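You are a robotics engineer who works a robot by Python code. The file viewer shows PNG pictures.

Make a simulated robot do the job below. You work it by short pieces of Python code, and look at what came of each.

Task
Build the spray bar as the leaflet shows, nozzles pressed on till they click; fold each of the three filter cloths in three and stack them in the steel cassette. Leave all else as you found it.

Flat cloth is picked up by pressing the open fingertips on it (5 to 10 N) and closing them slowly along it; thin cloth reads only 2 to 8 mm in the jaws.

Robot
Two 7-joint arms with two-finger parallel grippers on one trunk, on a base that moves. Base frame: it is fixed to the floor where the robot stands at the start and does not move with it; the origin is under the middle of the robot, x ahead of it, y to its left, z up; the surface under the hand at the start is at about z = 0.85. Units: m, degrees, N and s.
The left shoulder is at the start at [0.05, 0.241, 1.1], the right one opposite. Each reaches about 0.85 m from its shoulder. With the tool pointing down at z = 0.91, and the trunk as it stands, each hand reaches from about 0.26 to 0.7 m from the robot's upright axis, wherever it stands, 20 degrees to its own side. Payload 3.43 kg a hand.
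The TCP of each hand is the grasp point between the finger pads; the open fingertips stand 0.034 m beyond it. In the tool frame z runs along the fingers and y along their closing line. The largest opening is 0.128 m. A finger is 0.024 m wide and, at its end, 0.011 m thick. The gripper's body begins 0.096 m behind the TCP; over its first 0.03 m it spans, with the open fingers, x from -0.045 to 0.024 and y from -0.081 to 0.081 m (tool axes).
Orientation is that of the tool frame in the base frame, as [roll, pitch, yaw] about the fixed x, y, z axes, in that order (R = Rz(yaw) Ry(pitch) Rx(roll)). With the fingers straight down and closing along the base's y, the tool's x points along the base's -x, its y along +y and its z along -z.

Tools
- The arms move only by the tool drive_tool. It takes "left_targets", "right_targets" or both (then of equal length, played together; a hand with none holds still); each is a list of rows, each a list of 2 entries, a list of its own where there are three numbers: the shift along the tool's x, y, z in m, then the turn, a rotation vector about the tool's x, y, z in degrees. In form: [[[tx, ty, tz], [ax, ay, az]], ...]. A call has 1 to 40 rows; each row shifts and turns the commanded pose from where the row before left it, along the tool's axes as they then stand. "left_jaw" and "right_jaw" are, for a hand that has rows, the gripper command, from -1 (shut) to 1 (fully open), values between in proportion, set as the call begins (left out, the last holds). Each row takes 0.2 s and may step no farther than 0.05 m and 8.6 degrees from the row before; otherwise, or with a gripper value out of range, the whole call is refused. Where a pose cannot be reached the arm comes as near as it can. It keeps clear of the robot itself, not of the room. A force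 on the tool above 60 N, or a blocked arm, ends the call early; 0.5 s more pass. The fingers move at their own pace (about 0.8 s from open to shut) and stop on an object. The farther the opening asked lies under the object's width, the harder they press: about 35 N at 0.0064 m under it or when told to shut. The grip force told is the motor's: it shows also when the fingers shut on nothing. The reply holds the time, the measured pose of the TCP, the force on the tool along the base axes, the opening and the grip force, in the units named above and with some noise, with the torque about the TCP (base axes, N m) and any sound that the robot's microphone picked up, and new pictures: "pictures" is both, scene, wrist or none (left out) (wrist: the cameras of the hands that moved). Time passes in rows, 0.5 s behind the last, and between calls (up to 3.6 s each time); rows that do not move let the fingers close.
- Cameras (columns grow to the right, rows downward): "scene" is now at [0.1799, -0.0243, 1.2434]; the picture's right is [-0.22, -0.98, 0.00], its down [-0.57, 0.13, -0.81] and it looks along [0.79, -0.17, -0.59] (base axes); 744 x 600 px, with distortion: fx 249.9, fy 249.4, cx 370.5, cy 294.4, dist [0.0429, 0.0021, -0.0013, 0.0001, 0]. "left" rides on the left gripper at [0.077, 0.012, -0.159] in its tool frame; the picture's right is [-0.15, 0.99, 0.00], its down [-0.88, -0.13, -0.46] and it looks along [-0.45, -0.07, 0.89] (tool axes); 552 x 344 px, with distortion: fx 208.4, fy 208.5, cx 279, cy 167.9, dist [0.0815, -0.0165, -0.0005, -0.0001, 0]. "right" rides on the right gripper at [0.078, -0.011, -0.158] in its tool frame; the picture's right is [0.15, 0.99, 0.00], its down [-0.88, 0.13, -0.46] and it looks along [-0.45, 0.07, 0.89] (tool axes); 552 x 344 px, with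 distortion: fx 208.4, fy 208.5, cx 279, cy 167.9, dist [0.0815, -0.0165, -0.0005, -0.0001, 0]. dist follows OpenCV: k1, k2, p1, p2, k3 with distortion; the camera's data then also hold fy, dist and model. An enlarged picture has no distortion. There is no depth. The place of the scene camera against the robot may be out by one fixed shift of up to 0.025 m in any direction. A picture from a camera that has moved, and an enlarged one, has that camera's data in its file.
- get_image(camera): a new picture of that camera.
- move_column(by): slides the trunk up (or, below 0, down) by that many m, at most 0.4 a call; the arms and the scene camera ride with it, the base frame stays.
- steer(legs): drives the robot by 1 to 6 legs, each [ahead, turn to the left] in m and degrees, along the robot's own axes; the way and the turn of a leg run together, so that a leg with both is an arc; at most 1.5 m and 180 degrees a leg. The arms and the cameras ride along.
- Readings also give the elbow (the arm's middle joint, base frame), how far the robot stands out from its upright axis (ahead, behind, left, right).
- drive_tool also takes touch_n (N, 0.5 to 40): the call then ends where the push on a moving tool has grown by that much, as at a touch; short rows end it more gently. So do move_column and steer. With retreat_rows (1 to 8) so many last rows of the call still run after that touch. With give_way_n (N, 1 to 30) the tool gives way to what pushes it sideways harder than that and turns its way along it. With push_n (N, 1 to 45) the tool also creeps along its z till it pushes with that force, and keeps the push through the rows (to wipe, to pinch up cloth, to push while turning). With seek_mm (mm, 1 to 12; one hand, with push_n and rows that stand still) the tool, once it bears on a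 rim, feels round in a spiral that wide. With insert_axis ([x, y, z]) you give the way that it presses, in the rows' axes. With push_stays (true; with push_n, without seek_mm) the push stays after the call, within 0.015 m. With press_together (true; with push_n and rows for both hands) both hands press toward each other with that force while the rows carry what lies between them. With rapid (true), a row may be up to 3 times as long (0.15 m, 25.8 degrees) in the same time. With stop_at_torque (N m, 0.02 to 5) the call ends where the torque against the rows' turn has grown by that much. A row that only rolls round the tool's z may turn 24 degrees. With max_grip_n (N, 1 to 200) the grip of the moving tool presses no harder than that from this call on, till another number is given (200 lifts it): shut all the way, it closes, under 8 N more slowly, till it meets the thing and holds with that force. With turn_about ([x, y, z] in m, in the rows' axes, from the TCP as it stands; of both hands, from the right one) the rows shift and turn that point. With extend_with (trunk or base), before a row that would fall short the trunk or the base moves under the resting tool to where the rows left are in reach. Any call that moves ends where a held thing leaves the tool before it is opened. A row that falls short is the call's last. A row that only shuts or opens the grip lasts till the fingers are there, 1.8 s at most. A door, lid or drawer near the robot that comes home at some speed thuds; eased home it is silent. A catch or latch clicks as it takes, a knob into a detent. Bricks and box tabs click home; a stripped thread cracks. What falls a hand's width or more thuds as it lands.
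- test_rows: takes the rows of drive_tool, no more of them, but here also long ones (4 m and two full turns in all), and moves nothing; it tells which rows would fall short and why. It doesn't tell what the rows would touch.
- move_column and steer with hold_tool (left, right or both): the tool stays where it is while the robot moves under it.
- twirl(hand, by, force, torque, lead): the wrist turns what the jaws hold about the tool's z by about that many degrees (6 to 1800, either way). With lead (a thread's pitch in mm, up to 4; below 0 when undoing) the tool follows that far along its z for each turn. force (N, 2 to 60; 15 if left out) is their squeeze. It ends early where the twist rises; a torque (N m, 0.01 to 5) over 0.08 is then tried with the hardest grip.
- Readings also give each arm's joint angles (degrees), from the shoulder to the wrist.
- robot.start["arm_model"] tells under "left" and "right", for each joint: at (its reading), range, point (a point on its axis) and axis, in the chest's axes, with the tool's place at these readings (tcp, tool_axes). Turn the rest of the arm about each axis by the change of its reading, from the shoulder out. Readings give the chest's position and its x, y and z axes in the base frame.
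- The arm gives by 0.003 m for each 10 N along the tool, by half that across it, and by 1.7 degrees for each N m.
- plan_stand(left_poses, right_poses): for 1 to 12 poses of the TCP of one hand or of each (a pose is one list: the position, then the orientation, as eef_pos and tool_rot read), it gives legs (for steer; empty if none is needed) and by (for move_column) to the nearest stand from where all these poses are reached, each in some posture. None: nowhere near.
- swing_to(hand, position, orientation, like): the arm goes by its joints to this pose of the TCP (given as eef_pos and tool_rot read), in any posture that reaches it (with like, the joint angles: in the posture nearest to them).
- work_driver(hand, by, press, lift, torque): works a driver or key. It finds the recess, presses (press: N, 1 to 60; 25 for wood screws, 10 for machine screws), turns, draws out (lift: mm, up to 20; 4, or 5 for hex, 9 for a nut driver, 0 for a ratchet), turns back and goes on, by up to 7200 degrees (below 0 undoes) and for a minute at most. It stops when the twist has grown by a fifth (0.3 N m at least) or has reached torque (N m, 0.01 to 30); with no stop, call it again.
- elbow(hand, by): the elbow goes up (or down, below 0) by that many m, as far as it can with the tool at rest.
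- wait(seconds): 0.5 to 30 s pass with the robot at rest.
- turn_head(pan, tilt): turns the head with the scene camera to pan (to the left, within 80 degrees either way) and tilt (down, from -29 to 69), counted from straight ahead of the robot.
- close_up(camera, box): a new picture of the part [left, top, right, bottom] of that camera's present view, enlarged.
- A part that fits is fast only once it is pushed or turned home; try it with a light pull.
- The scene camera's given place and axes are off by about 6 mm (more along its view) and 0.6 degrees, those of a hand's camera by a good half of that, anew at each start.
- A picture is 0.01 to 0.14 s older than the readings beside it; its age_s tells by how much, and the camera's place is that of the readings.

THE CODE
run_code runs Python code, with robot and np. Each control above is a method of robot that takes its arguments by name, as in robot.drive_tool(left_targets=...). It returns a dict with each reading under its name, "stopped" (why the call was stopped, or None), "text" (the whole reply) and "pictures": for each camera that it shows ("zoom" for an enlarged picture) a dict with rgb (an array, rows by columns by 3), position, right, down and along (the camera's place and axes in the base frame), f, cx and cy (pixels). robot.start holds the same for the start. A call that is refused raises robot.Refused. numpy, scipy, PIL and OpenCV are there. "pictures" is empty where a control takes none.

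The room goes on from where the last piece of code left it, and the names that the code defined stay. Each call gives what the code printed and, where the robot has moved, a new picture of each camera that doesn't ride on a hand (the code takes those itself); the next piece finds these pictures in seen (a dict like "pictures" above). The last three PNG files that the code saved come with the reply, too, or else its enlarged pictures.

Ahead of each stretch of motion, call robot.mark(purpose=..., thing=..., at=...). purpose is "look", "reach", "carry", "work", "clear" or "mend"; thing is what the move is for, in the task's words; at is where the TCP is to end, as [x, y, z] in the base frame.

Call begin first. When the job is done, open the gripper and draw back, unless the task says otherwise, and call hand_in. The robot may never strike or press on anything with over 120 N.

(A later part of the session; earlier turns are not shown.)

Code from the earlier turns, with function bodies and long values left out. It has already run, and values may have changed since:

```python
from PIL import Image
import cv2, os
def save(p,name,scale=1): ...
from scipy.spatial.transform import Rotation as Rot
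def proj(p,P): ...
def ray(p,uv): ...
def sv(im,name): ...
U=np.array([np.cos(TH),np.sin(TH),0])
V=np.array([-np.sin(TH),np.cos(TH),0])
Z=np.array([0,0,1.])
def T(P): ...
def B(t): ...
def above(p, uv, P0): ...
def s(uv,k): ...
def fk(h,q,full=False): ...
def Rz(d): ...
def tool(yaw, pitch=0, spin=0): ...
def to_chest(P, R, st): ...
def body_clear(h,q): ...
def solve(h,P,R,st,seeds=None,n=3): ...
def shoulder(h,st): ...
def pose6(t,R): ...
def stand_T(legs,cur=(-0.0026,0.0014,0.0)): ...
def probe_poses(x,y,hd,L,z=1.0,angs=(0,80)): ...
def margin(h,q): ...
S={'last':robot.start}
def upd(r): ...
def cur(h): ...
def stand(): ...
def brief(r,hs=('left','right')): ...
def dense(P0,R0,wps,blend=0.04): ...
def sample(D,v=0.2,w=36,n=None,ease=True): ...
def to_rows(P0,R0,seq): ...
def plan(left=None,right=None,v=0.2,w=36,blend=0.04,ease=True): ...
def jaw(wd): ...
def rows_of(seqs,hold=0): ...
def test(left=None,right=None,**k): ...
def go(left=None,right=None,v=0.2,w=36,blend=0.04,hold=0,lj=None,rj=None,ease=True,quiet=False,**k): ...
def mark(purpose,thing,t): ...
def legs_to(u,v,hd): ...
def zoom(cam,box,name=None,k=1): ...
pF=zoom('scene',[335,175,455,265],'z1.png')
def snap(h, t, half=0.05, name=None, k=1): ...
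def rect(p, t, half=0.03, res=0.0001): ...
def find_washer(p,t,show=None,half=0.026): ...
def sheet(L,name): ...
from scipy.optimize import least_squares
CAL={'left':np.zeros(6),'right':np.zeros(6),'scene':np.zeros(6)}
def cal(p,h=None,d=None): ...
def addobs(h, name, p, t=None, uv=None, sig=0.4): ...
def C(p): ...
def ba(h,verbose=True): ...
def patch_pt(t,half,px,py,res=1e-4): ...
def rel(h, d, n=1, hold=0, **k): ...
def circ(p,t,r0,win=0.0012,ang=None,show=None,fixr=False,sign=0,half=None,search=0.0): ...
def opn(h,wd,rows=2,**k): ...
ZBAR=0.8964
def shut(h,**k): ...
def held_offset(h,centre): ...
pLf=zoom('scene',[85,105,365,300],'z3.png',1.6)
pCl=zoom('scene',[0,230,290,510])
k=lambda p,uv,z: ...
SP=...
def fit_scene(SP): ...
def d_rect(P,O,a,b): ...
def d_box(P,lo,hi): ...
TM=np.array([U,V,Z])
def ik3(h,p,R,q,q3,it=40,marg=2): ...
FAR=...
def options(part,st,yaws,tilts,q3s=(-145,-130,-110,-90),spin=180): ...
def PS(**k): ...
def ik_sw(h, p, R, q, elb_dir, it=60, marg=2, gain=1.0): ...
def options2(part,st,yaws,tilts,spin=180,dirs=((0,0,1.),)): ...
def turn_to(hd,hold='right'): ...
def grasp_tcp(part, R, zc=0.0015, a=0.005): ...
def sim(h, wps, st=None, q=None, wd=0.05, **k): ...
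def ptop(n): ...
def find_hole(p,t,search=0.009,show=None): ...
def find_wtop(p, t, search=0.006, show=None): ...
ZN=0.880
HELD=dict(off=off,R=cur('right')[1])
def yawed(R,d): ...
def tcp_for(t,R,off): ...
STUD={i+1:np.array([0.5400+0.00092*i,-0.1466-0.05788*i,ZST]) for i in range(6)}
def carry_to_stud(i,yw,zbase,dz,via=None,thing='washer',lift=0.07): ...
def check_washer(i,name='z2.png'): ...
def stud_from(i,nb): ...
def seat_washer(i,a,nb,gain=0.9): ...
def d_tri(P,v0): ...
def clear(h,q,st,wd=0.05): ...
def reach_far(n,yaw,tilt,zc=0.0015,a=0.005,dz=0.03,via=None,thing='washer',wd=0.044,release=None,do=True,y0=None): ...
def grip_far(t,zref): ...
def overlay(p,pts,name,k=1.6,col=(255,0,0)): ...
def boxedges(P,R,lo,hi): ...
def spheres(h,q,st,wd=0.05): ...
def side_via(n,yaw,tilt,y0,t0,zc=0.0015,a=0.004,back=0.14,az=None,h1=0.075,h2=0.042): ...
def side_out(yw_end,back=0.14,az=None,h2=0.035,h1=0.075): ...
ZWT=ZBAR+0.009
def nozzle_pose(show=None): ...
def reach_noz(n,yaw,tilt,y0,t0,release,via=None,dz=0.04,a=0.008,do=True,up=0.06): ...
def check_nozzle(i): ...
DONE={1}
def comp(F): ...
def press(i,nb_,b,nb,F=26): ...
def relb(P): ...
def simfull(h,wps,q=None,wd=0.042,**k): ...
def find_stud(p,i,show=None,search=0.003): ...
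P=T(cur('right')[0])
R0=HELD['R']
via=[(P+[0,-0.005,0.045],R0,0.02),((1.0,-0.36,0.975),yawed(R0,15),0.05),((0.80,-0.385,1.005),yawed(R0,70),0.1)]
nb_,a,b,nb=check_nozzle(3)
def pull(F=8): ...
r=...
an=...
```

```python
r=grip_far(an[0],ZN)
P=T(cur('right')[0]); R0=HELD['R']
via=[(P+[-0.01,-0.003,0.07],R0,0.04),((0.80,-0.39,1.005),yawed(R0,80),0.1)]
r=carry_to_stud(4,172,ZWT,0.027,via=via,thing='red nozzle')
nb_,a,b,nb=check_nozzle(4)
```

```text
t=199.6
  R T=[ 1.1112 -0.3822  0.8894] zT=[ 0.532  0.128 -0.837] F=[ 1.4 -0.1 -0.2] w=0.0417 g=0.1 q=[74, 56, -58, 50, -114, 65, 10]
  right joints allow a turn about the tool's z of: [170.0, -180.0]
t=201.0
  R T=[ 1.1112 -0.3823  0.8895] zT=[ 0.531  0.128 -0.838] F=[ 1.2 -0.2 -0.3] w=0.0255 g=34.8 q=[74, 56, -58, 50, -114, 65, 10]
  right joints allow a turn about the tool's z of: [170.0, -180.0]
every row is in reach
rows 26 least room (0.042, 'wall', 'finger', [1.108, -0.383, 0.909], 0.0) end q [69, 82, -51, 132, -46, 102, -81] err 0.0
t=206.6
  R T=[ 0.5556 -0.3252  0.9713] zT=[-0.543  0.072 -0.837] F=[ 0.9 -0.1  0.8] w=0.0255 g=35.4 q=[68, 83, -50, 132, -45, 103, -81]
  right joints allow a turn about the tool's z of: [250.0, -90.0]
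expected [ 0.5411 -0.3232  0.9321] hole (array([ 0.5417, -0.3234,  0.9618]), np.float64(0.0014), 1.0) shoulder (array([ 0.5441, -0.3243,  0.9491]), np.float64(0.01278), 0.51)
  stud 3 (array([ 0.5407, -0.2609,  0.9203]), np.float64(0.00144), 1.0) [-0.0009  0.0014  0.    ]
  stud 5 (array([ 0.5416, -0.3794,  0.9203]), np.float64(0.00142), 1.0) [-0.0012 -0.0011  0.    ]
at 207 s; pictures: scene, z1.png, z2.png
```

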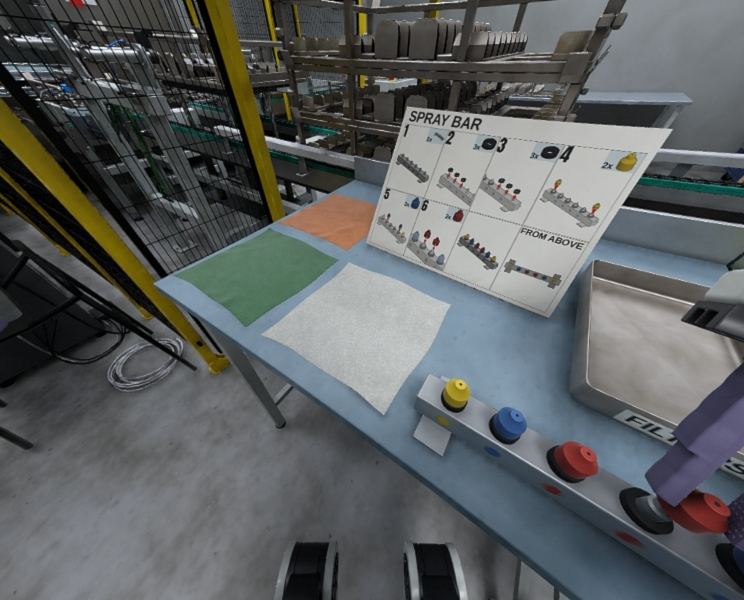

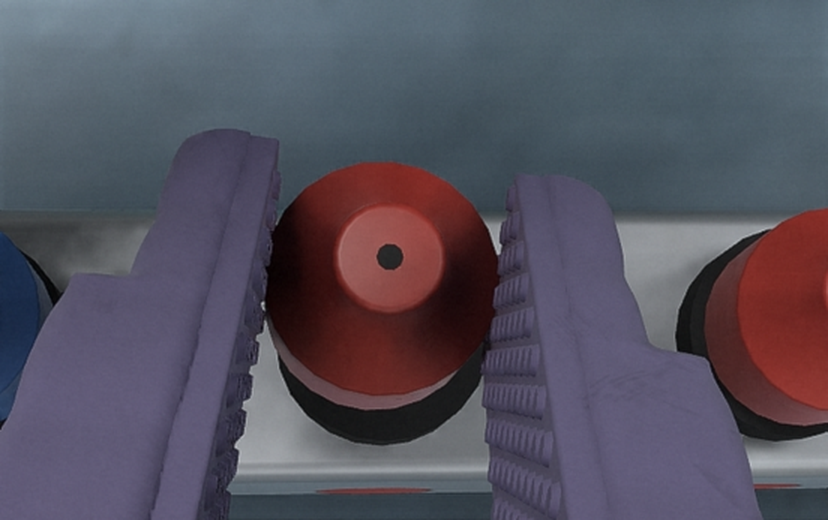

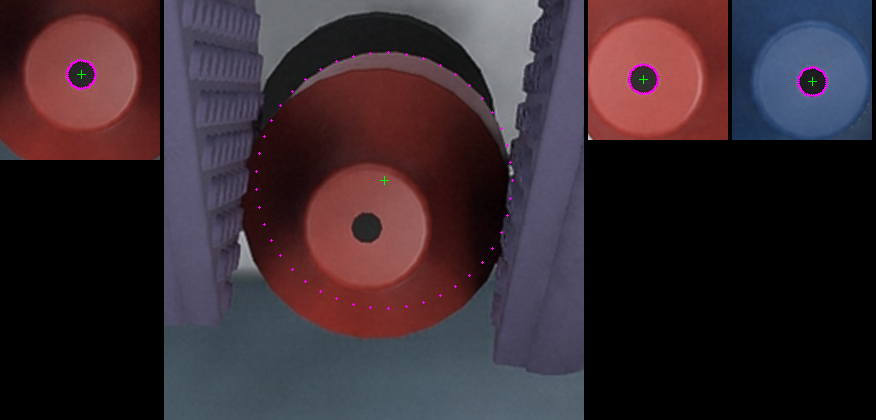

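```python
ims=[]
for j in (1,2,3,5,6):
    t=STUD[j]+[0,0,0.017]; pj=snap('right',t-[0,0,0.012],0.028); c=find_hole(C(pj),t,0.004)
    uv=proj(C(pj),B(c[0]))[0]; print(j,c,'top z on the stud axis',T(above(C(pj),uv,B(STUD[j]))))
    ims.append(np.ascontiguousarray(pj['rgb']))
sheet([ims[0],ims[1]],'z1.png'); sheet([ims[3],ims[4]],'z2.png')
pz=zoom('scene',[420,360,620,500],'z3.png',1.5)
for j in (1,2,3):
    t=STUD[j]+[0,0,0.017]; c=find_hole(C(pz),t,0.006); uv=proj(C(pz),B(c[0]))[0]; print('scene',j,c,T(above(C(pz),uv,B(STUD[j]))))
```

```text
1 (array([ 0.5407, -0.1441,  0.9373]), np.float64(0.00143), 1.0) top z on the stud axis [ 0.5411 -0.1463  0.9396]
2 (array([ 0.5406, -0.2032,  0.9373]), np.float64(0.00143), 1.0) top z on the stud axis [ 0.5409 -0.2044  0.9392]
3 (array([ 0.541 , -0.2617,  0.9373]), np.float64(0.00142), 1.0) top z on the stud axis [ 0.5414 -0.2625  0.9394]
5 (array([ 0.542 , -0.3789,  0.9373]), np.float64(0.0014), 1.0) top z on the stud axis [ 0.5425 -0.3781  0.9409]
6 (array([ 0.5424, -0.4375,  0.9373]), np.float64(0.0014), 1.0) top z on the stud axis [ 0.5428 -0.4361  0.9399]
scene 1 (array([ 0.5426, -0.1446,  0.9373]), np.float64(0.00117), 0.66) [ 0.5405 -0.1446  0.9408]
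scene 2 (array([ 0.5481, -0.2076,  0.9373]), np.float64(0.00142), 1.0) [ 0.5409 -0.2047  0.9489]
scene 3 (array([ 0.543 , -0.2685,  0.9373]), np.float64(0.00116), 0.44) [ 0.5391 -0.2655  0.9437]
at 207 s; pictures: z1.png, z2.png, z3.png
```

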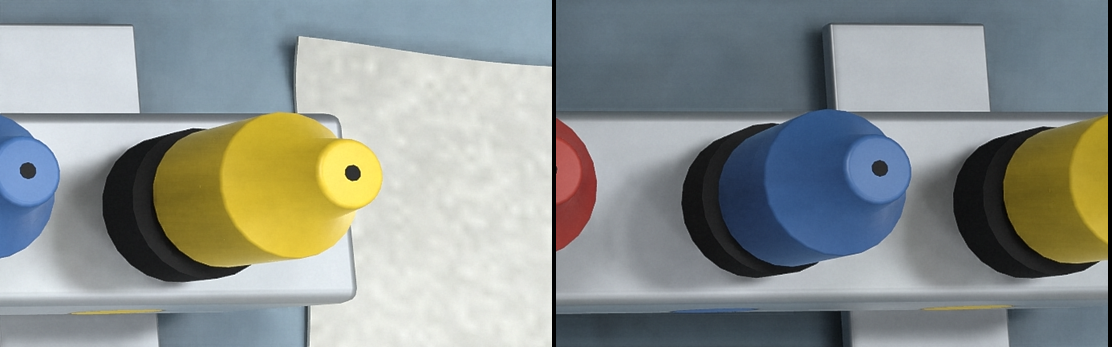

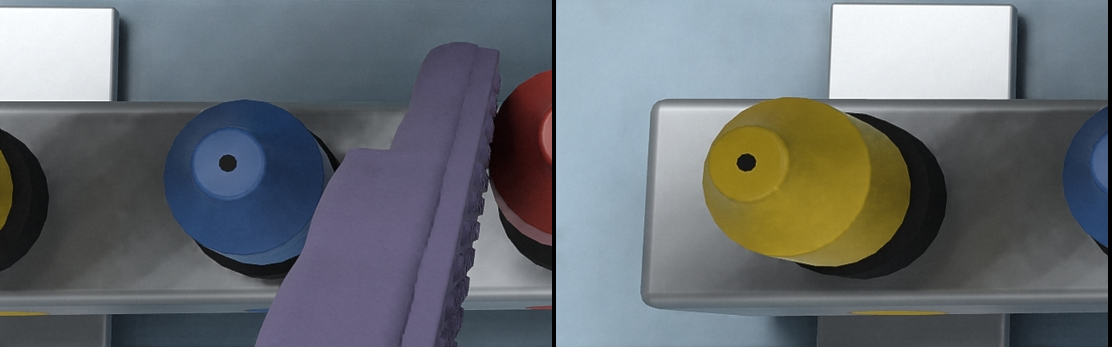

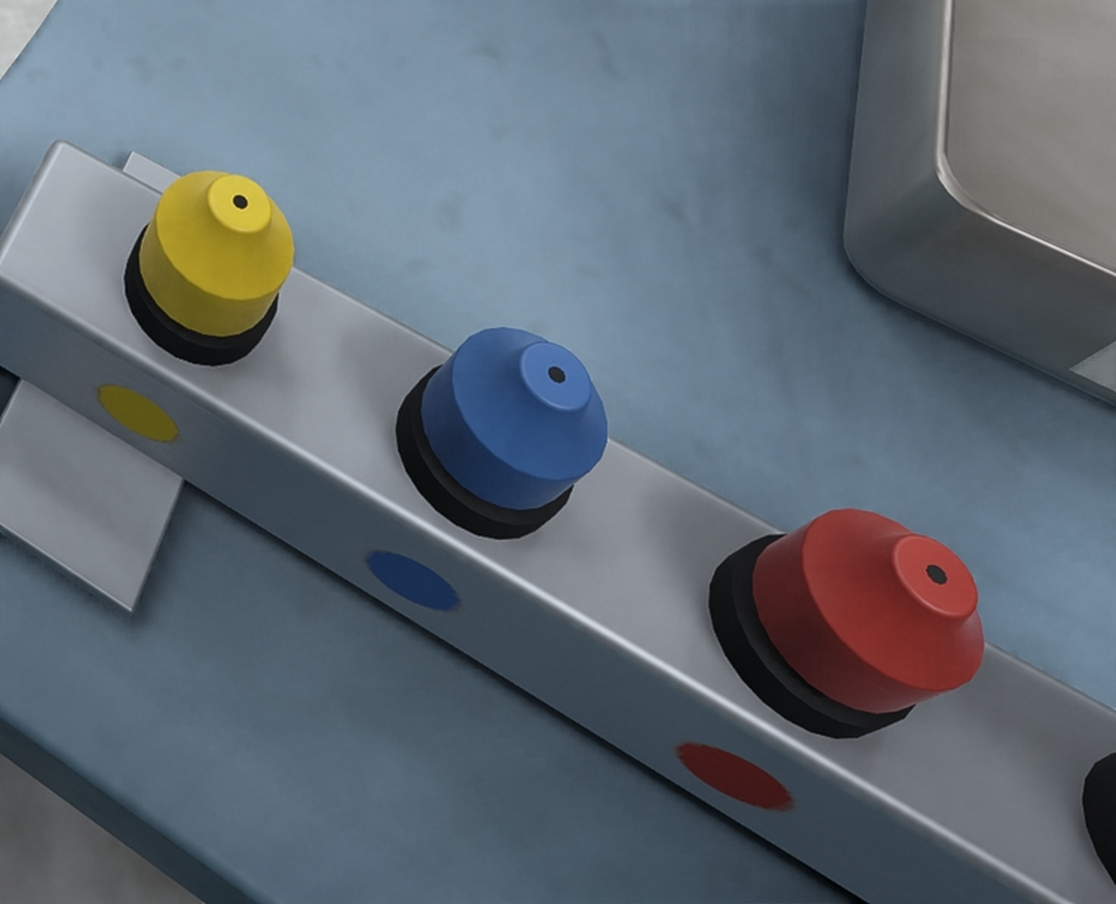

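```python
j=1; pj=C(snap('right',STUD[j]-[0,0,0.005],0.024)); L=[]
im=cv2.resize(pj['rgb'],None,fx=2,fy=2,interpolation=cv2.INTER_CUBIC); im=(255*(im/255.)**0.6).astype(np.uint8)
for z,rad,col in [(ZBAR,0.015,(255,0,255)),(ZWT,0.015,(0,255,255)),(ZWT,0.0135,(255,0,0)),(ZWT+0.0044,0.0135,(0,255,0)),(ZWT+0.0044+0.017,0.0135,(0,0,255))]:
    A=np.radians(np.arange(0,360,10)); pts=[B(STUD[j]*[1,1,0]+[rad*np.cos(t),rad*np.sin(t),z]) for t in A]
    for uv in proj(pj,pts): cv2.circle(im,(int(uv[0]*2+1),int(uv[1]*2+1)),2,col,-1)
sv(im,'z1.png')
zoom('scene',[400,215,505,290],'z2.png',1.5)
im=Image.fromarray(pLf['rgb']).crop((255,385,555,535)); im.resize((1200,600),Image.LANCZOS).save('z3.png')
```

```text
at 207 s; pictures: z1.png, z2.png, z3.png
```

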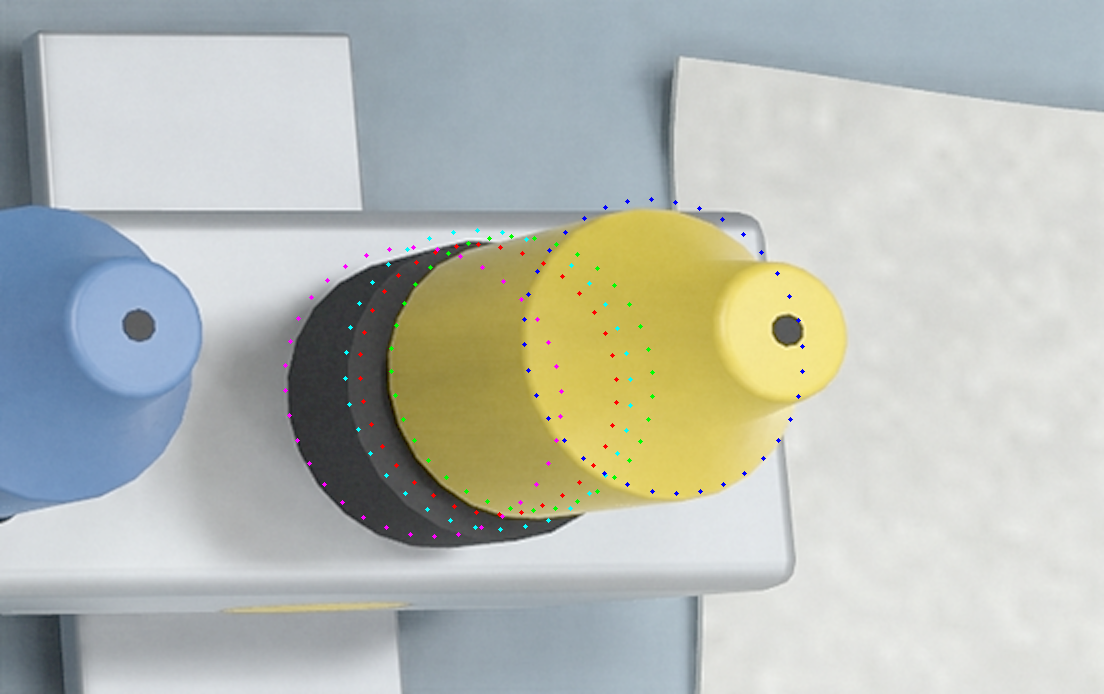

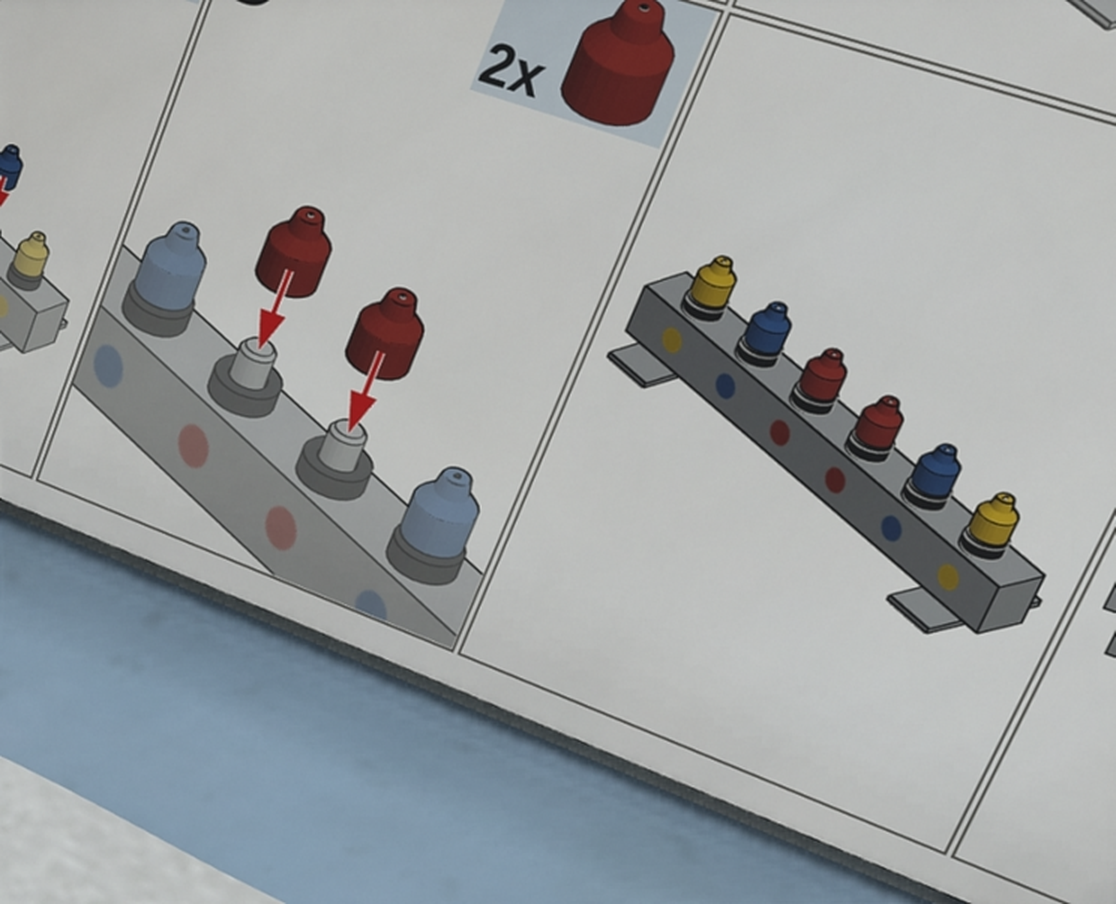

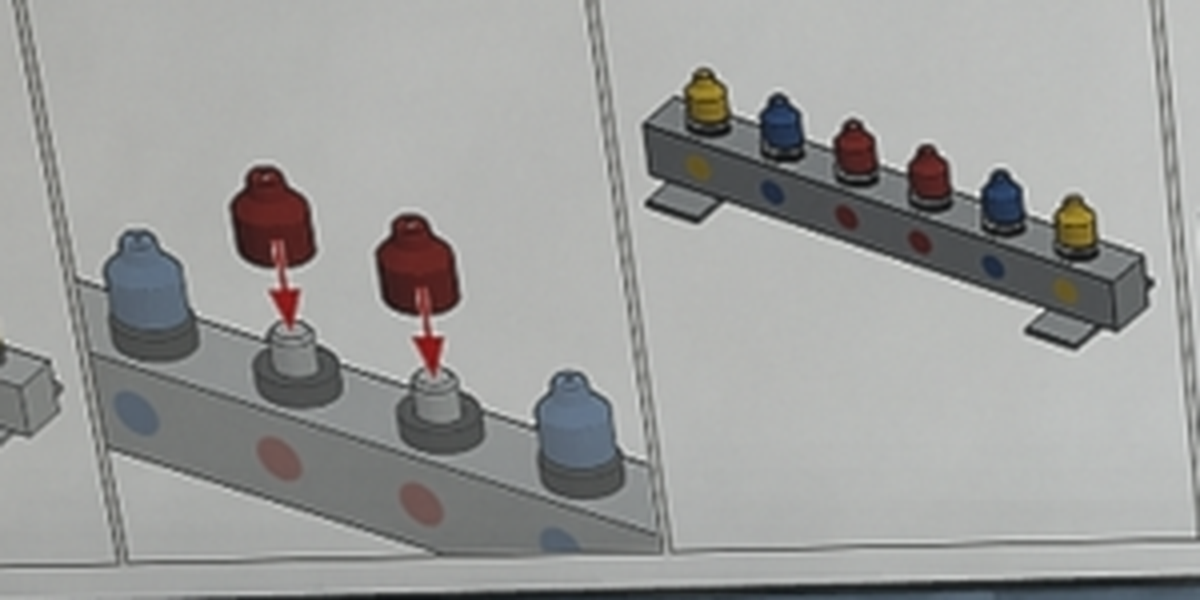

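```python
nb=[(j,(c[0]+[0.0009,-0.0014 if j==3 else 0.0011,0],)+c[1:],pj) for j,c,pj in nb]
r=press(4,nb_-[0,0,0.003],a,nb,F=26)
if 'snap' in r['text'] and not r['stopped']: r=pull(7)
```

```text
shift [0.0004 0.0031] seat [ 0.556  -0.3221  0.9476] over [-0.0018  0.0002 -0.01  ]
t=209.2
  R T=[ 0.5562 -0.3223  0.9467] zT=[-0.546  0.073 -0.835] F=[ 2.8 -4.5 29.6] w=0.0255 g=35.1 q=[64, 84, -52, 133, -50, 99, -84]
  right joints allow a turn about the tool's z of: [250.0, -90.0]
  heard: snap
over seat [ 0.0002 -0.0002 -0.0009]
t=210.3
  R T=[ 0.5559 -0.3223  0.9474] zT=[-0.537  0.072 -0.841] F=[-1.7 -1.4 -7.7] w=0.0255 g=34.9 q=[64, 83, -51, 133, -50, 100, -84]
  right joints allow a turn about the tool's z of: [250.0, -90.0]
over seat [-0.0001 -0.0002 -0.0002]
expected [ 0.5417 -0.3204  0.9081] hole (array([ 0.542 , -0.3204,  0.9378]), np.float64(0.0014), 1.0) shoulder (array([ 0.5423, -0.3204,  0.9251]), np.float64(0.01348), 0.82)
at 210 s; pictures: scene, z1.png
```

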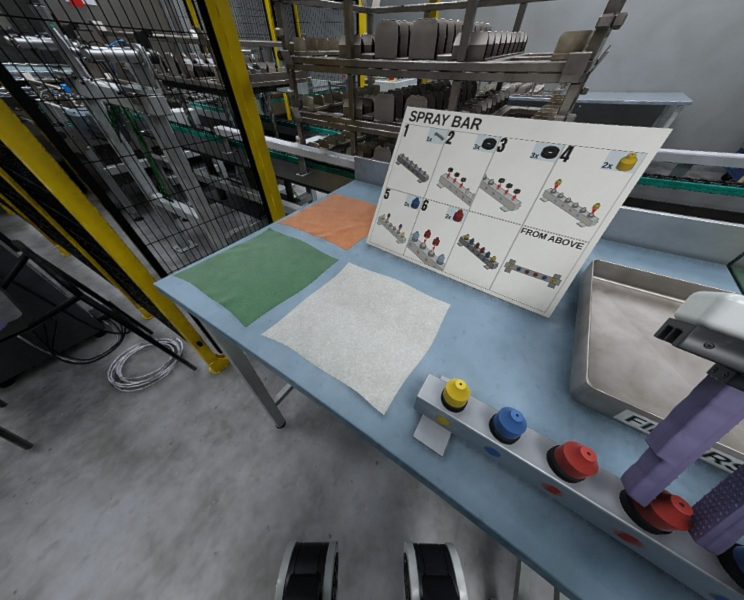

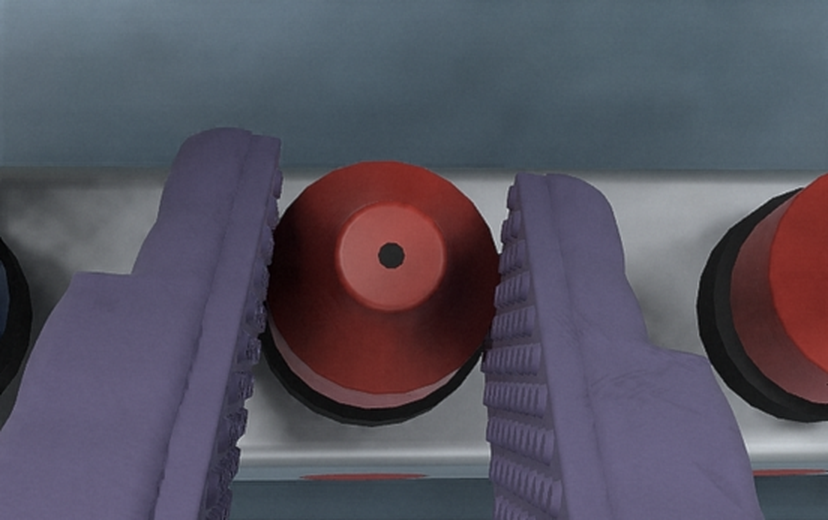

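```python
DONE.add(4); ZNT=0.9395
pz=zoom('scene',[420,360,620,500])
for j,uv in ((1,(240,202)),(2,(556,375)),(3,(936,574))):
    SP.append((np.array([*STUD[j][:2],ZNT]),np.array(s(uv,1.5)),pz,0.7))
for n,uv in [('red1',(352,208)),('red2',(180,275)),('blue1',(317,276)),('yel',(584,237))]:
    SP.append((np.array([*FAR[n],ZN]),np.array(uv,float),pF,1.5))
SP=[x for x in SP if not (x[2] is pCl and abs(x[0][0]-0.4898)<1e-3)]
fit_scene(SP)
def orthoT(p,ur,vr,z,res=0.0005,grid=0.05):
    us=np.arange(ur[1],ur[0],-res); vs=np.arange(vr[1],vr[0],-res); A,Bv=np.meshgrid(us,vs,indexing='ij')
    uv=proj(p,A.ravel()[:,None]*U+Bv.ravel()[:,None]*V+z*Z).astype(np.float32)
    im=cv2.remap(np.ascontiguousarray(p['rgb']).astype(np.uint8),uv[:,0].reshape(A.shape),uv[:,1].reshape(A.shape),cv2.INTER_CUBIC)
    raw=im.copy()
    if grid:
        ov=im.copy()
        for x in np.arange(np.ceil(ur[0]/grid)*grid,ur[1],grid): i=int(round((ur[1]-x)/res)); cv2.line(ov,(0,i),(im.shape[1],i),(255,255,0),1)
        for y in np.arange(np.ceil(vr[0]/grid)*grid,vr[1],grid): j=int(round((vr[1]-y)/res)); cv2.line(ov,(j,0),(j,im.shape[0]),(255,255,0),1)
        im=cv2.addWeighted(ov,0.3,im,0.7,0)
        for x in np.arange(np.ceil(ur[0]/grid)*grid,ur[1],grid): i=int(round((ur[1]-x)/res)); cv2.putText(im,'%.2f'%x,(2,i-2),0,0.4,(255,0,0),1)
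        for y in np.arange(np.ceil(vr[0]/grid)*grid,vr[1],grid): j=int(round((vr[1]-y)/res)); cv2.putText(im,'%.2f'%y,(j+2,12),0,0.4,(255,0,0),1)
    return im,raw,A,Bv
pW=zoom('scene',[150,180,470,430],'z1.png',1.5)
sv(orthoT(C(pW),(0.44,1.08),(-0.14,0.52),0.852,0.0006)[0],'z2.png')
p=snap('right',(0.53,-0.06,0.852),0.06,'z3.png',2)
```

```text
[ 1.91 20.67  3.27 -1.19  0.28  0.4 ] 106.83370568130759 [0.9 1.6 2.5 3.4 2.4 1.4 1.6 3.3 0.5 4.6 1.8 4.  1.8 2.2 1.4 1.2 1.4 1.8]
at 210 s; pictures: z1.png, z2.png, z3.png
```

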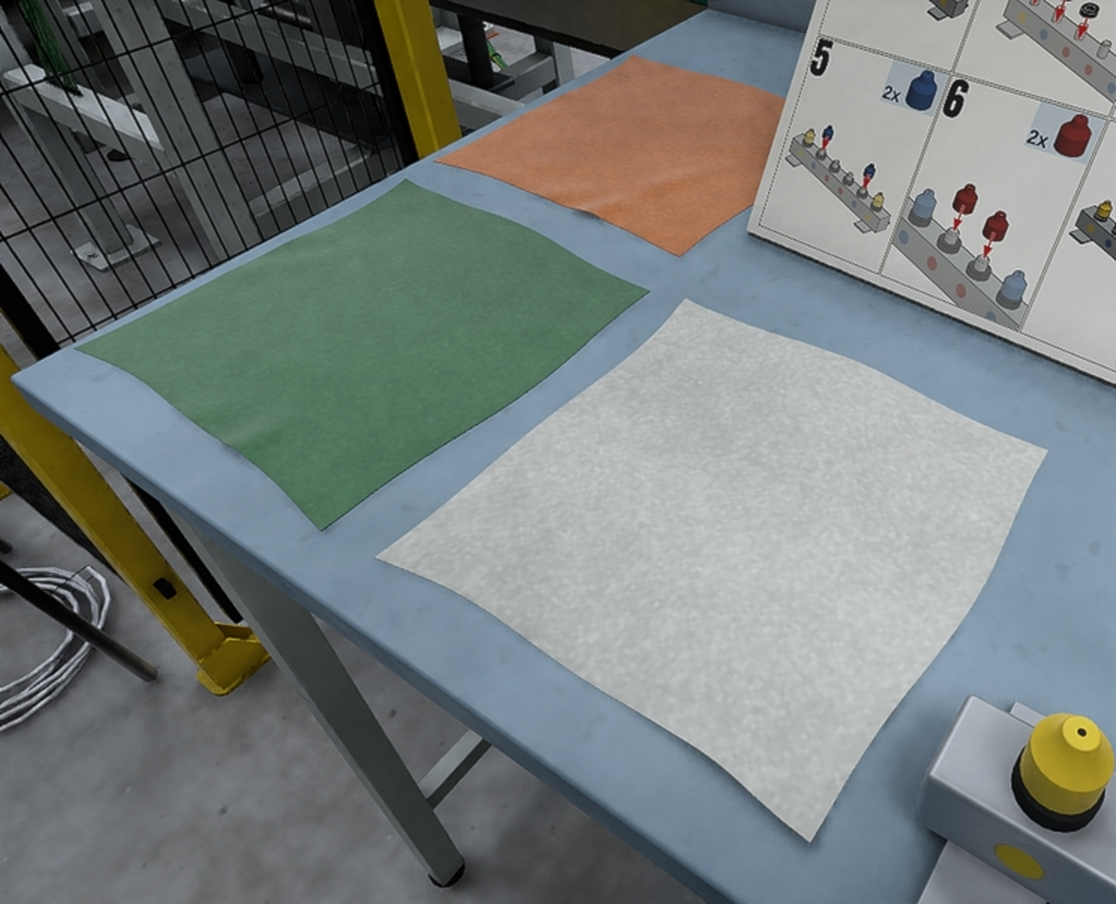

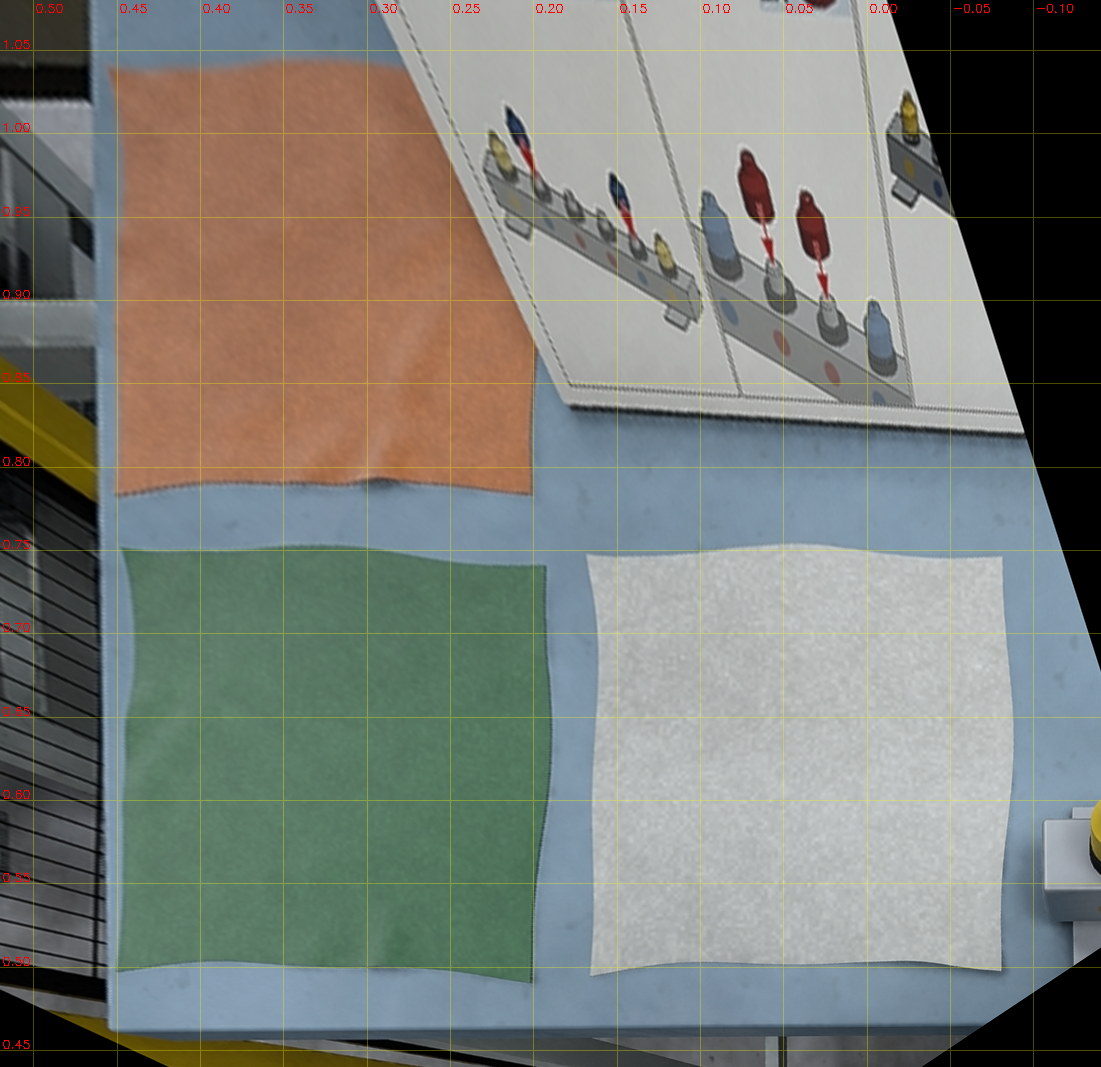

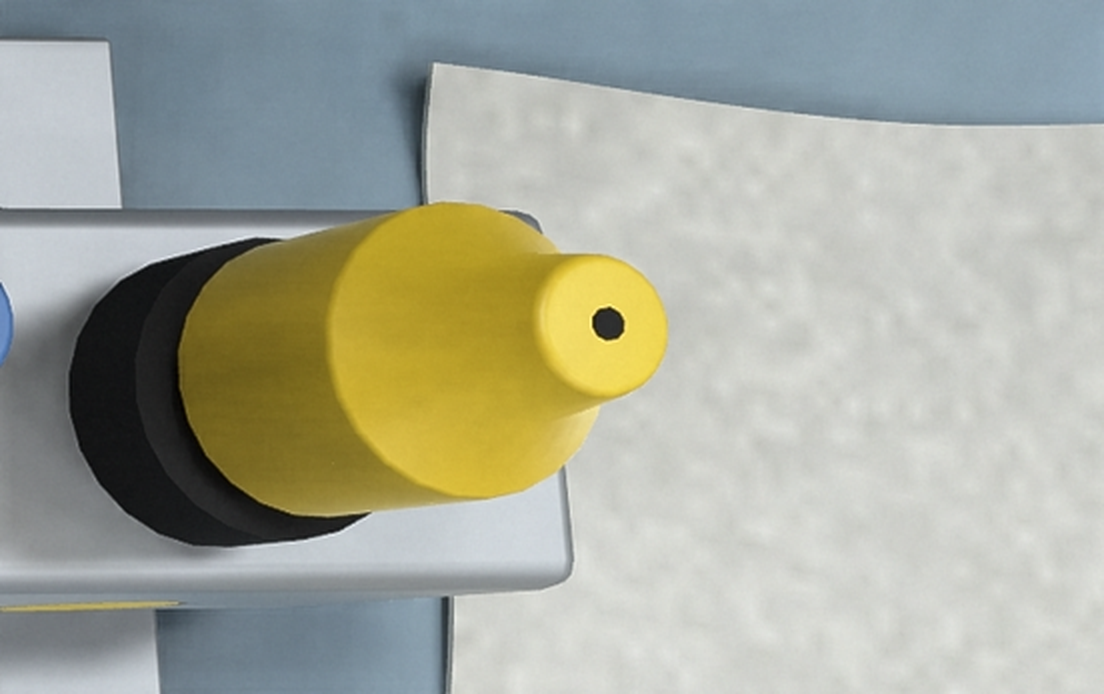

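```python
CALW=np.zeros(3)
def cal(p,h=None,d=None,dw=None):
    h=h or p.get('hand','scene')
    if d is None: d=CAL[h]
    if dw is None: dw=CALW if h=='scene' else np.zeros(3)
    R=np.array([p['right'],p['down'],p['along']],float); q=dict(p)
    R2=Rot.from_rotvec(np.radians(d[3:6])).as_matrix()@R
    q['position']=np.array(p['position'])+R.T@(d[:3]*1e-3)+dw*1e-3; q['right'],q['down'],q['along']=R2
    return q
def fit_scene(SP):
    def res(d):
        o=[d[:3]/8,d[3:6]/0.6,d[6:]/12]
        for t,uv,p,sg in SP:
            c,v=ray(cal(p,d=d[:6],dw=d[6:]),uv); q=B(t)-c; o.append((q-v*(q@v))*1e3/sg)
        return np.concatenate(o)
    so=least_squares(res,np.r_[CAL['scene'],CALW]); CAL['scene']=so.x[:6]; CALW[:]=so.x[6:]; print(so.x.round(2),2*so.cost,np.linalg.norm(so.fun[9:].reshape(-1,3),axis=1).round(1))
fit_scene(SP)
P=T(cur('right')[0]); Rc=cur('right')[1]
mark('clear','red nozzle on stud 4',(0.70,-0.36,1.0)); opn('right',0.040,1)
W=[(P+[0.006,0,0.06],Rc,0.02),((0.72,-0.36,1.005),tool(110,10,180))]
sim('right',W); r=go(right=W)
mark('reach','white filter cloth (turn the base)',(0.74,-0.21,1.005))
r=turn_to(50,hold=None)
RF=tool(0,0,180)
Lw=[((0.502,-0.051,0.93),RF)]; Rw=[((0.732,-0.051,0.93),RF)]
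rr=test(left=Lw,right=Rw)
rr=test(left=Lw+[((0.502,-0.051,0.884),RF,0),((0.5,0.145,0.93),RF,0),((0.5,0.145,0.884),RF)],right=Rw+[((0.732,-0.051,0.884),RF,0),((0.73,0.148,0.93),RF,0),((0.73,0.148,0.884),RF)])
print(T(cur('left')[0]))
```

```text
[-4.95  4.44  0.01 -0.67  0.15  0.7  -7.78 -7.11 -7.03] 45.12777190339909 [0.9 0.5 0.2 0.7 1.2 1.3 0.3 2.  0.6 5.  0.7 0.5 0.5 0.7 1.1 1.  1.1 1.3]
rows 13 least room (0.073, 'cass', 'finger', [0.671, -0.348, 1.006], 0.0) end q [76, 86, -46, 118, -69, 109, -40] err 0.0001
t=214.6
  R T=[ 0.7219 -0.3603  1.0071] zT=[-0.063  0.162 -0.985] F=[ 0.6  0.7 -0.8] w=0.0396 g=0.0 q=[73, 86, -44, 118, -69, 109, -40]
  right joints allow a turn about the tool's z of: [210.0, -130.0]
t=216.0
  R T=[ 0.7404 -0.2151  1.007 ] zT=[-0.106  0.137 -0.985] F=[ 0.5  0.9 -0.3] w=0.0396 g=0.0 q=[73, 86, -44, 118, -69, 109, -40]
  stand [ 0.2415 -0.2251 50.1     1.0998] took 1.4 [0.39, 0.28, 0.61, 0.61]
every row is in reach
every row is in reach
[0.1515 0.2223 1.0401]
at 216 s; pictures: scene
```

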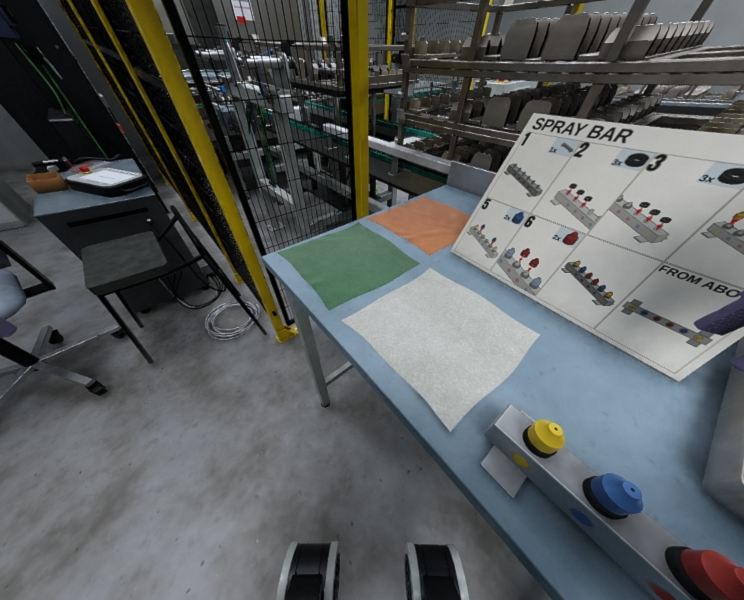

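```python
def RT(lean,psi=0,az=90):
    # upright tool with the camera at bench azimuth psi, then the fingers leaned by 'lean' toward bench azimuth az
    ax=Rz(7.7+az)@np.array([0,-1.,0]); return Rot.from_rotvec(ax*np.radians(lean)).as_matrix()@tool(psi,0,180)
print(T(RT(30)[:,2]))
def tcp_tip(tip,R): return np.array(tip)-0.034*(TM@R[:,2])
st=stand(); print('elbows',T(S['last']['left_elbow']),T(S['last']['right_elbow']))
for h,u_ in (('right',0.73),('left',0.502)):
  for v_,lean in ((-0.051,0),(0.03,-45),(0.145,0),(0.05,45)):
    o=[]
    for up in (0.0,0.5,1.0,2.0):
        R=RT(lean); p,Rr=to_chest(B(tcp_tip((u_,v_,0.86),R)),R,st)
        q,e=ik_sw(h,p,Rr,np.array([125,40,-110,100,-60,80,60. if h=='right' else 20]),np.array([0,-1. if h=='right' else 1.,up]))
        o.append((up,round(e,3),q.round().astype(int).tolist(),round(fk(h,q,True)[2][3][2]+1.1,2)))
    print(h,v_,lean); [print('    ',x) for x in o]
```

```text
[-0.     0.5   -0.866]
elbows [-0.1204  0.1919  1.151 ] [ 0.719  -0.5109  1.103 ]
right -0.051 0
     (0.0, np.float64(0.0), [94, 55, -90, 106, -87, 93, 101], np.float64(1.11))
     (0.5, np.float64(0.0), [126, 47, -131, 106, -70, 72, 97], np.float64(1.22))
     (1.0, np.float64(0.0), [135, 40, -145, 106, -61, 63, 93], np.float64(1.26))
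     (2.0, np.float64(0.0), [135, 40, -145, 106, -61, 63, 93], np.float64(1.26))
right 0.03 -45
     (0.0, np.float64(0.021), [98, -6, -145, 29, -49, 113, 71], np.float64(1.13))
     (0.5, np.float64(0.021), [98, -6, -145, 29, -49, 113, 71], np.float64(1.13))
     (1.0, np.float64(0.021), [98, -6, -145, 29, -49, 113, 71], np.float64(1.13))
     (2.0, np.float64(0.021), [98, -6, -145, 29, -49, 113, 71], np.float64(1.13))
right 0.145 0
     (0.0, np.float64(0.0), [93, 17, -90, 56, -88, 92, 89], np.float64(1.12))
     (0.5, np.float64(0.0), [106, 14, -117, 56, -64, 80, 86], np.float64(1.17))
     (1.0, np.float64(0.0), [112, 9, -135, 56, -47, 73, 81], np.float64(1.2))
     (2.0, np.float64(0.0), [116, 5, -145, 56, -36, 70, 77], np.float64(1.22))
right 0.05 45
     (0.0, np.float64(0.0), [82, 72, -90, 120, -105, 40, 103], np.float64(1.08))
     (0.5, np.float64(0.0), [127, 62, -145, 120, -103, 20, 113], np.float64(1.18))
     (1.0, np.float64(0.0), [127, 62, -145, 120, -103, 20, 113], np.float64(1.18))
     (2.0, np.float64(0.0), [127, 62, -145, 120, -103, 20, 113], np.float64(1.18))
left -0.051 0
     (0.0, np.float64(0.0), [97, -3, -90, 102, -83, 88, 54], np.float64(1.14))
     (0.5, np.float64(0.0), [125, -8, -112, 102, -57, 61, 44], np.float64(1.27))
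     (1.0, np.float64(0.0), [137, -14, -121, 102, -40, 50, 33], np.float64(1.31))
     (2.0, np.float64(0.0), [146, -20, -127, 102, -24, 45, 21], np.float64(1.33))
left 0.03 -45
     (0.0, np.float64(0.0), [84, 22, -90, 82, -50, 81, 5], np.float64(1.07))
     (0.5, np.float64(0.0), [102, 17, -118, 82, -25, 69, -10], np.float64(1.16))
     (1.0, np.float64(0.0), [113, 10, -135, 82, -6, 66, -23], np.float64(1.21))
     (2.0, np.float64(0.0), [118, 4, -145, 82, 7, 66, -32], np.float64(1.23))
left 0.145 0
     (0.0, np.float64(0.0), [94, 18, -90, 93, -86, 91, 24], np.float64(1.12))
     (0.5, np.float64(0.0), [115, 14, -116, 93, -65, 71, 19], np.float64(1.22))
     (1.0, np.float64(0.0), [126, 7, -131, 93, -49, 60, 11], np.float64(1.27))
     (2.0, np.float64(0.0), [134, -2, -143, 93, -31, 51, -1], np.float64(1.3))
left 0.05 45
     (0.0, np.float64(0.0), [99, -19, -104, 98, -102, 113, 64], np.float64(1.14))
     (0.5, np.float64(0.0), [107, -21, -108, 98, -96, 105, 65], np.float64(1.18))
     (1.0, np.float64(0.0), [107, -21, -108, 98, -96, 105, 65], np.float64(1.18))
     (2.0, np.float64(0.0), [107, -21, -108, 98, -96, 105, 65], np.float64(1.18))
at 216 s; pictures: none, as the robot has not moved
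```

```python
mark('reach','white filter cloth, right edge',(0.732,-0.051,0.886))
r=upd(robot.elbow(hand='right',by=0.12)); brief(r,['right']); print(T(r['right_elbow']))
Lw=[((0.47,-0.01,0.97),RF,0.05),((0.502,-0.051,0.91),RF)]; Rw=[((0.732,-0.07,0.97),RF,0.03),((0.732,-0.051,0.91),RF)]
rr=test(left=Lw,right=Rw); sim('right',Rw)
r=go(left=Lw,right=Rw,lj=0.04,rj=0.04)
def img(h):
    p=robot.get_image(camera=h)['pictures'][h]; p['hand']=h
    if h!='scene': p['tcp']=cur(h)
    return p
pl=snap('left',(0.505,-0.05,0.852),0.06,'z1.png',2); pr=snap('right',(0.73,-0.05,0.852),0.06,'z2.png',2)
sheet([orthoT(C(pl),(0.47,0.55),(-0.10,0.0),0.852,0.0002,0.01)[0],orthoT(C(pr),(0.69,0.77),(-0.10,0.0),0.852,0.0002,0.01)[0]],'z3.png')
```

```text
t=219.2
  R T=[ 0.7401 -0.2146  1.007 ] zT=[-0.107  0.137 -0.985] F=[-0.   0.7  0. ] w=0.0396 g=0.0 q=[98, 87, -70, 118, -69, 107, -40]
  right hand out of reach, approached as far as the arm can: row 1
[ 0.7155 -0.5145  1.113 ]
every row is in reach
rows 21 least room (0.076, 'leaflet', 'finger', [0.732, -0.051, 0.91], 0.0) end q [92, 55, -84, 105, -87, 97, 101] err 0.0
t=223.8
  L T=[ 0.5021 -0.0506  0.9098] zT=[-0.    -0.002 -1.   ] F=[-0.7 -0.3  0.7] w=0.0402 g=0.0 q=[130, -9, -114, 102, -51, 59, 40]
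  R T=[ 0.7325 -0.0516  0.9098] zT=[-0.002 -0.003 -1.   ] F=[0.6 1.4 1. ] w=0.0396 g=0.0 q=[91, 55, -83, 105, -87, 98, 101]
  left joints allow a turn about the tool's z of: [220.0, -50.0]
  right joints allow a turn about the tool's z of: [70.0, -270.0]
at 224 s; pictures: scene, z1.png, z2.png, z3.png
```

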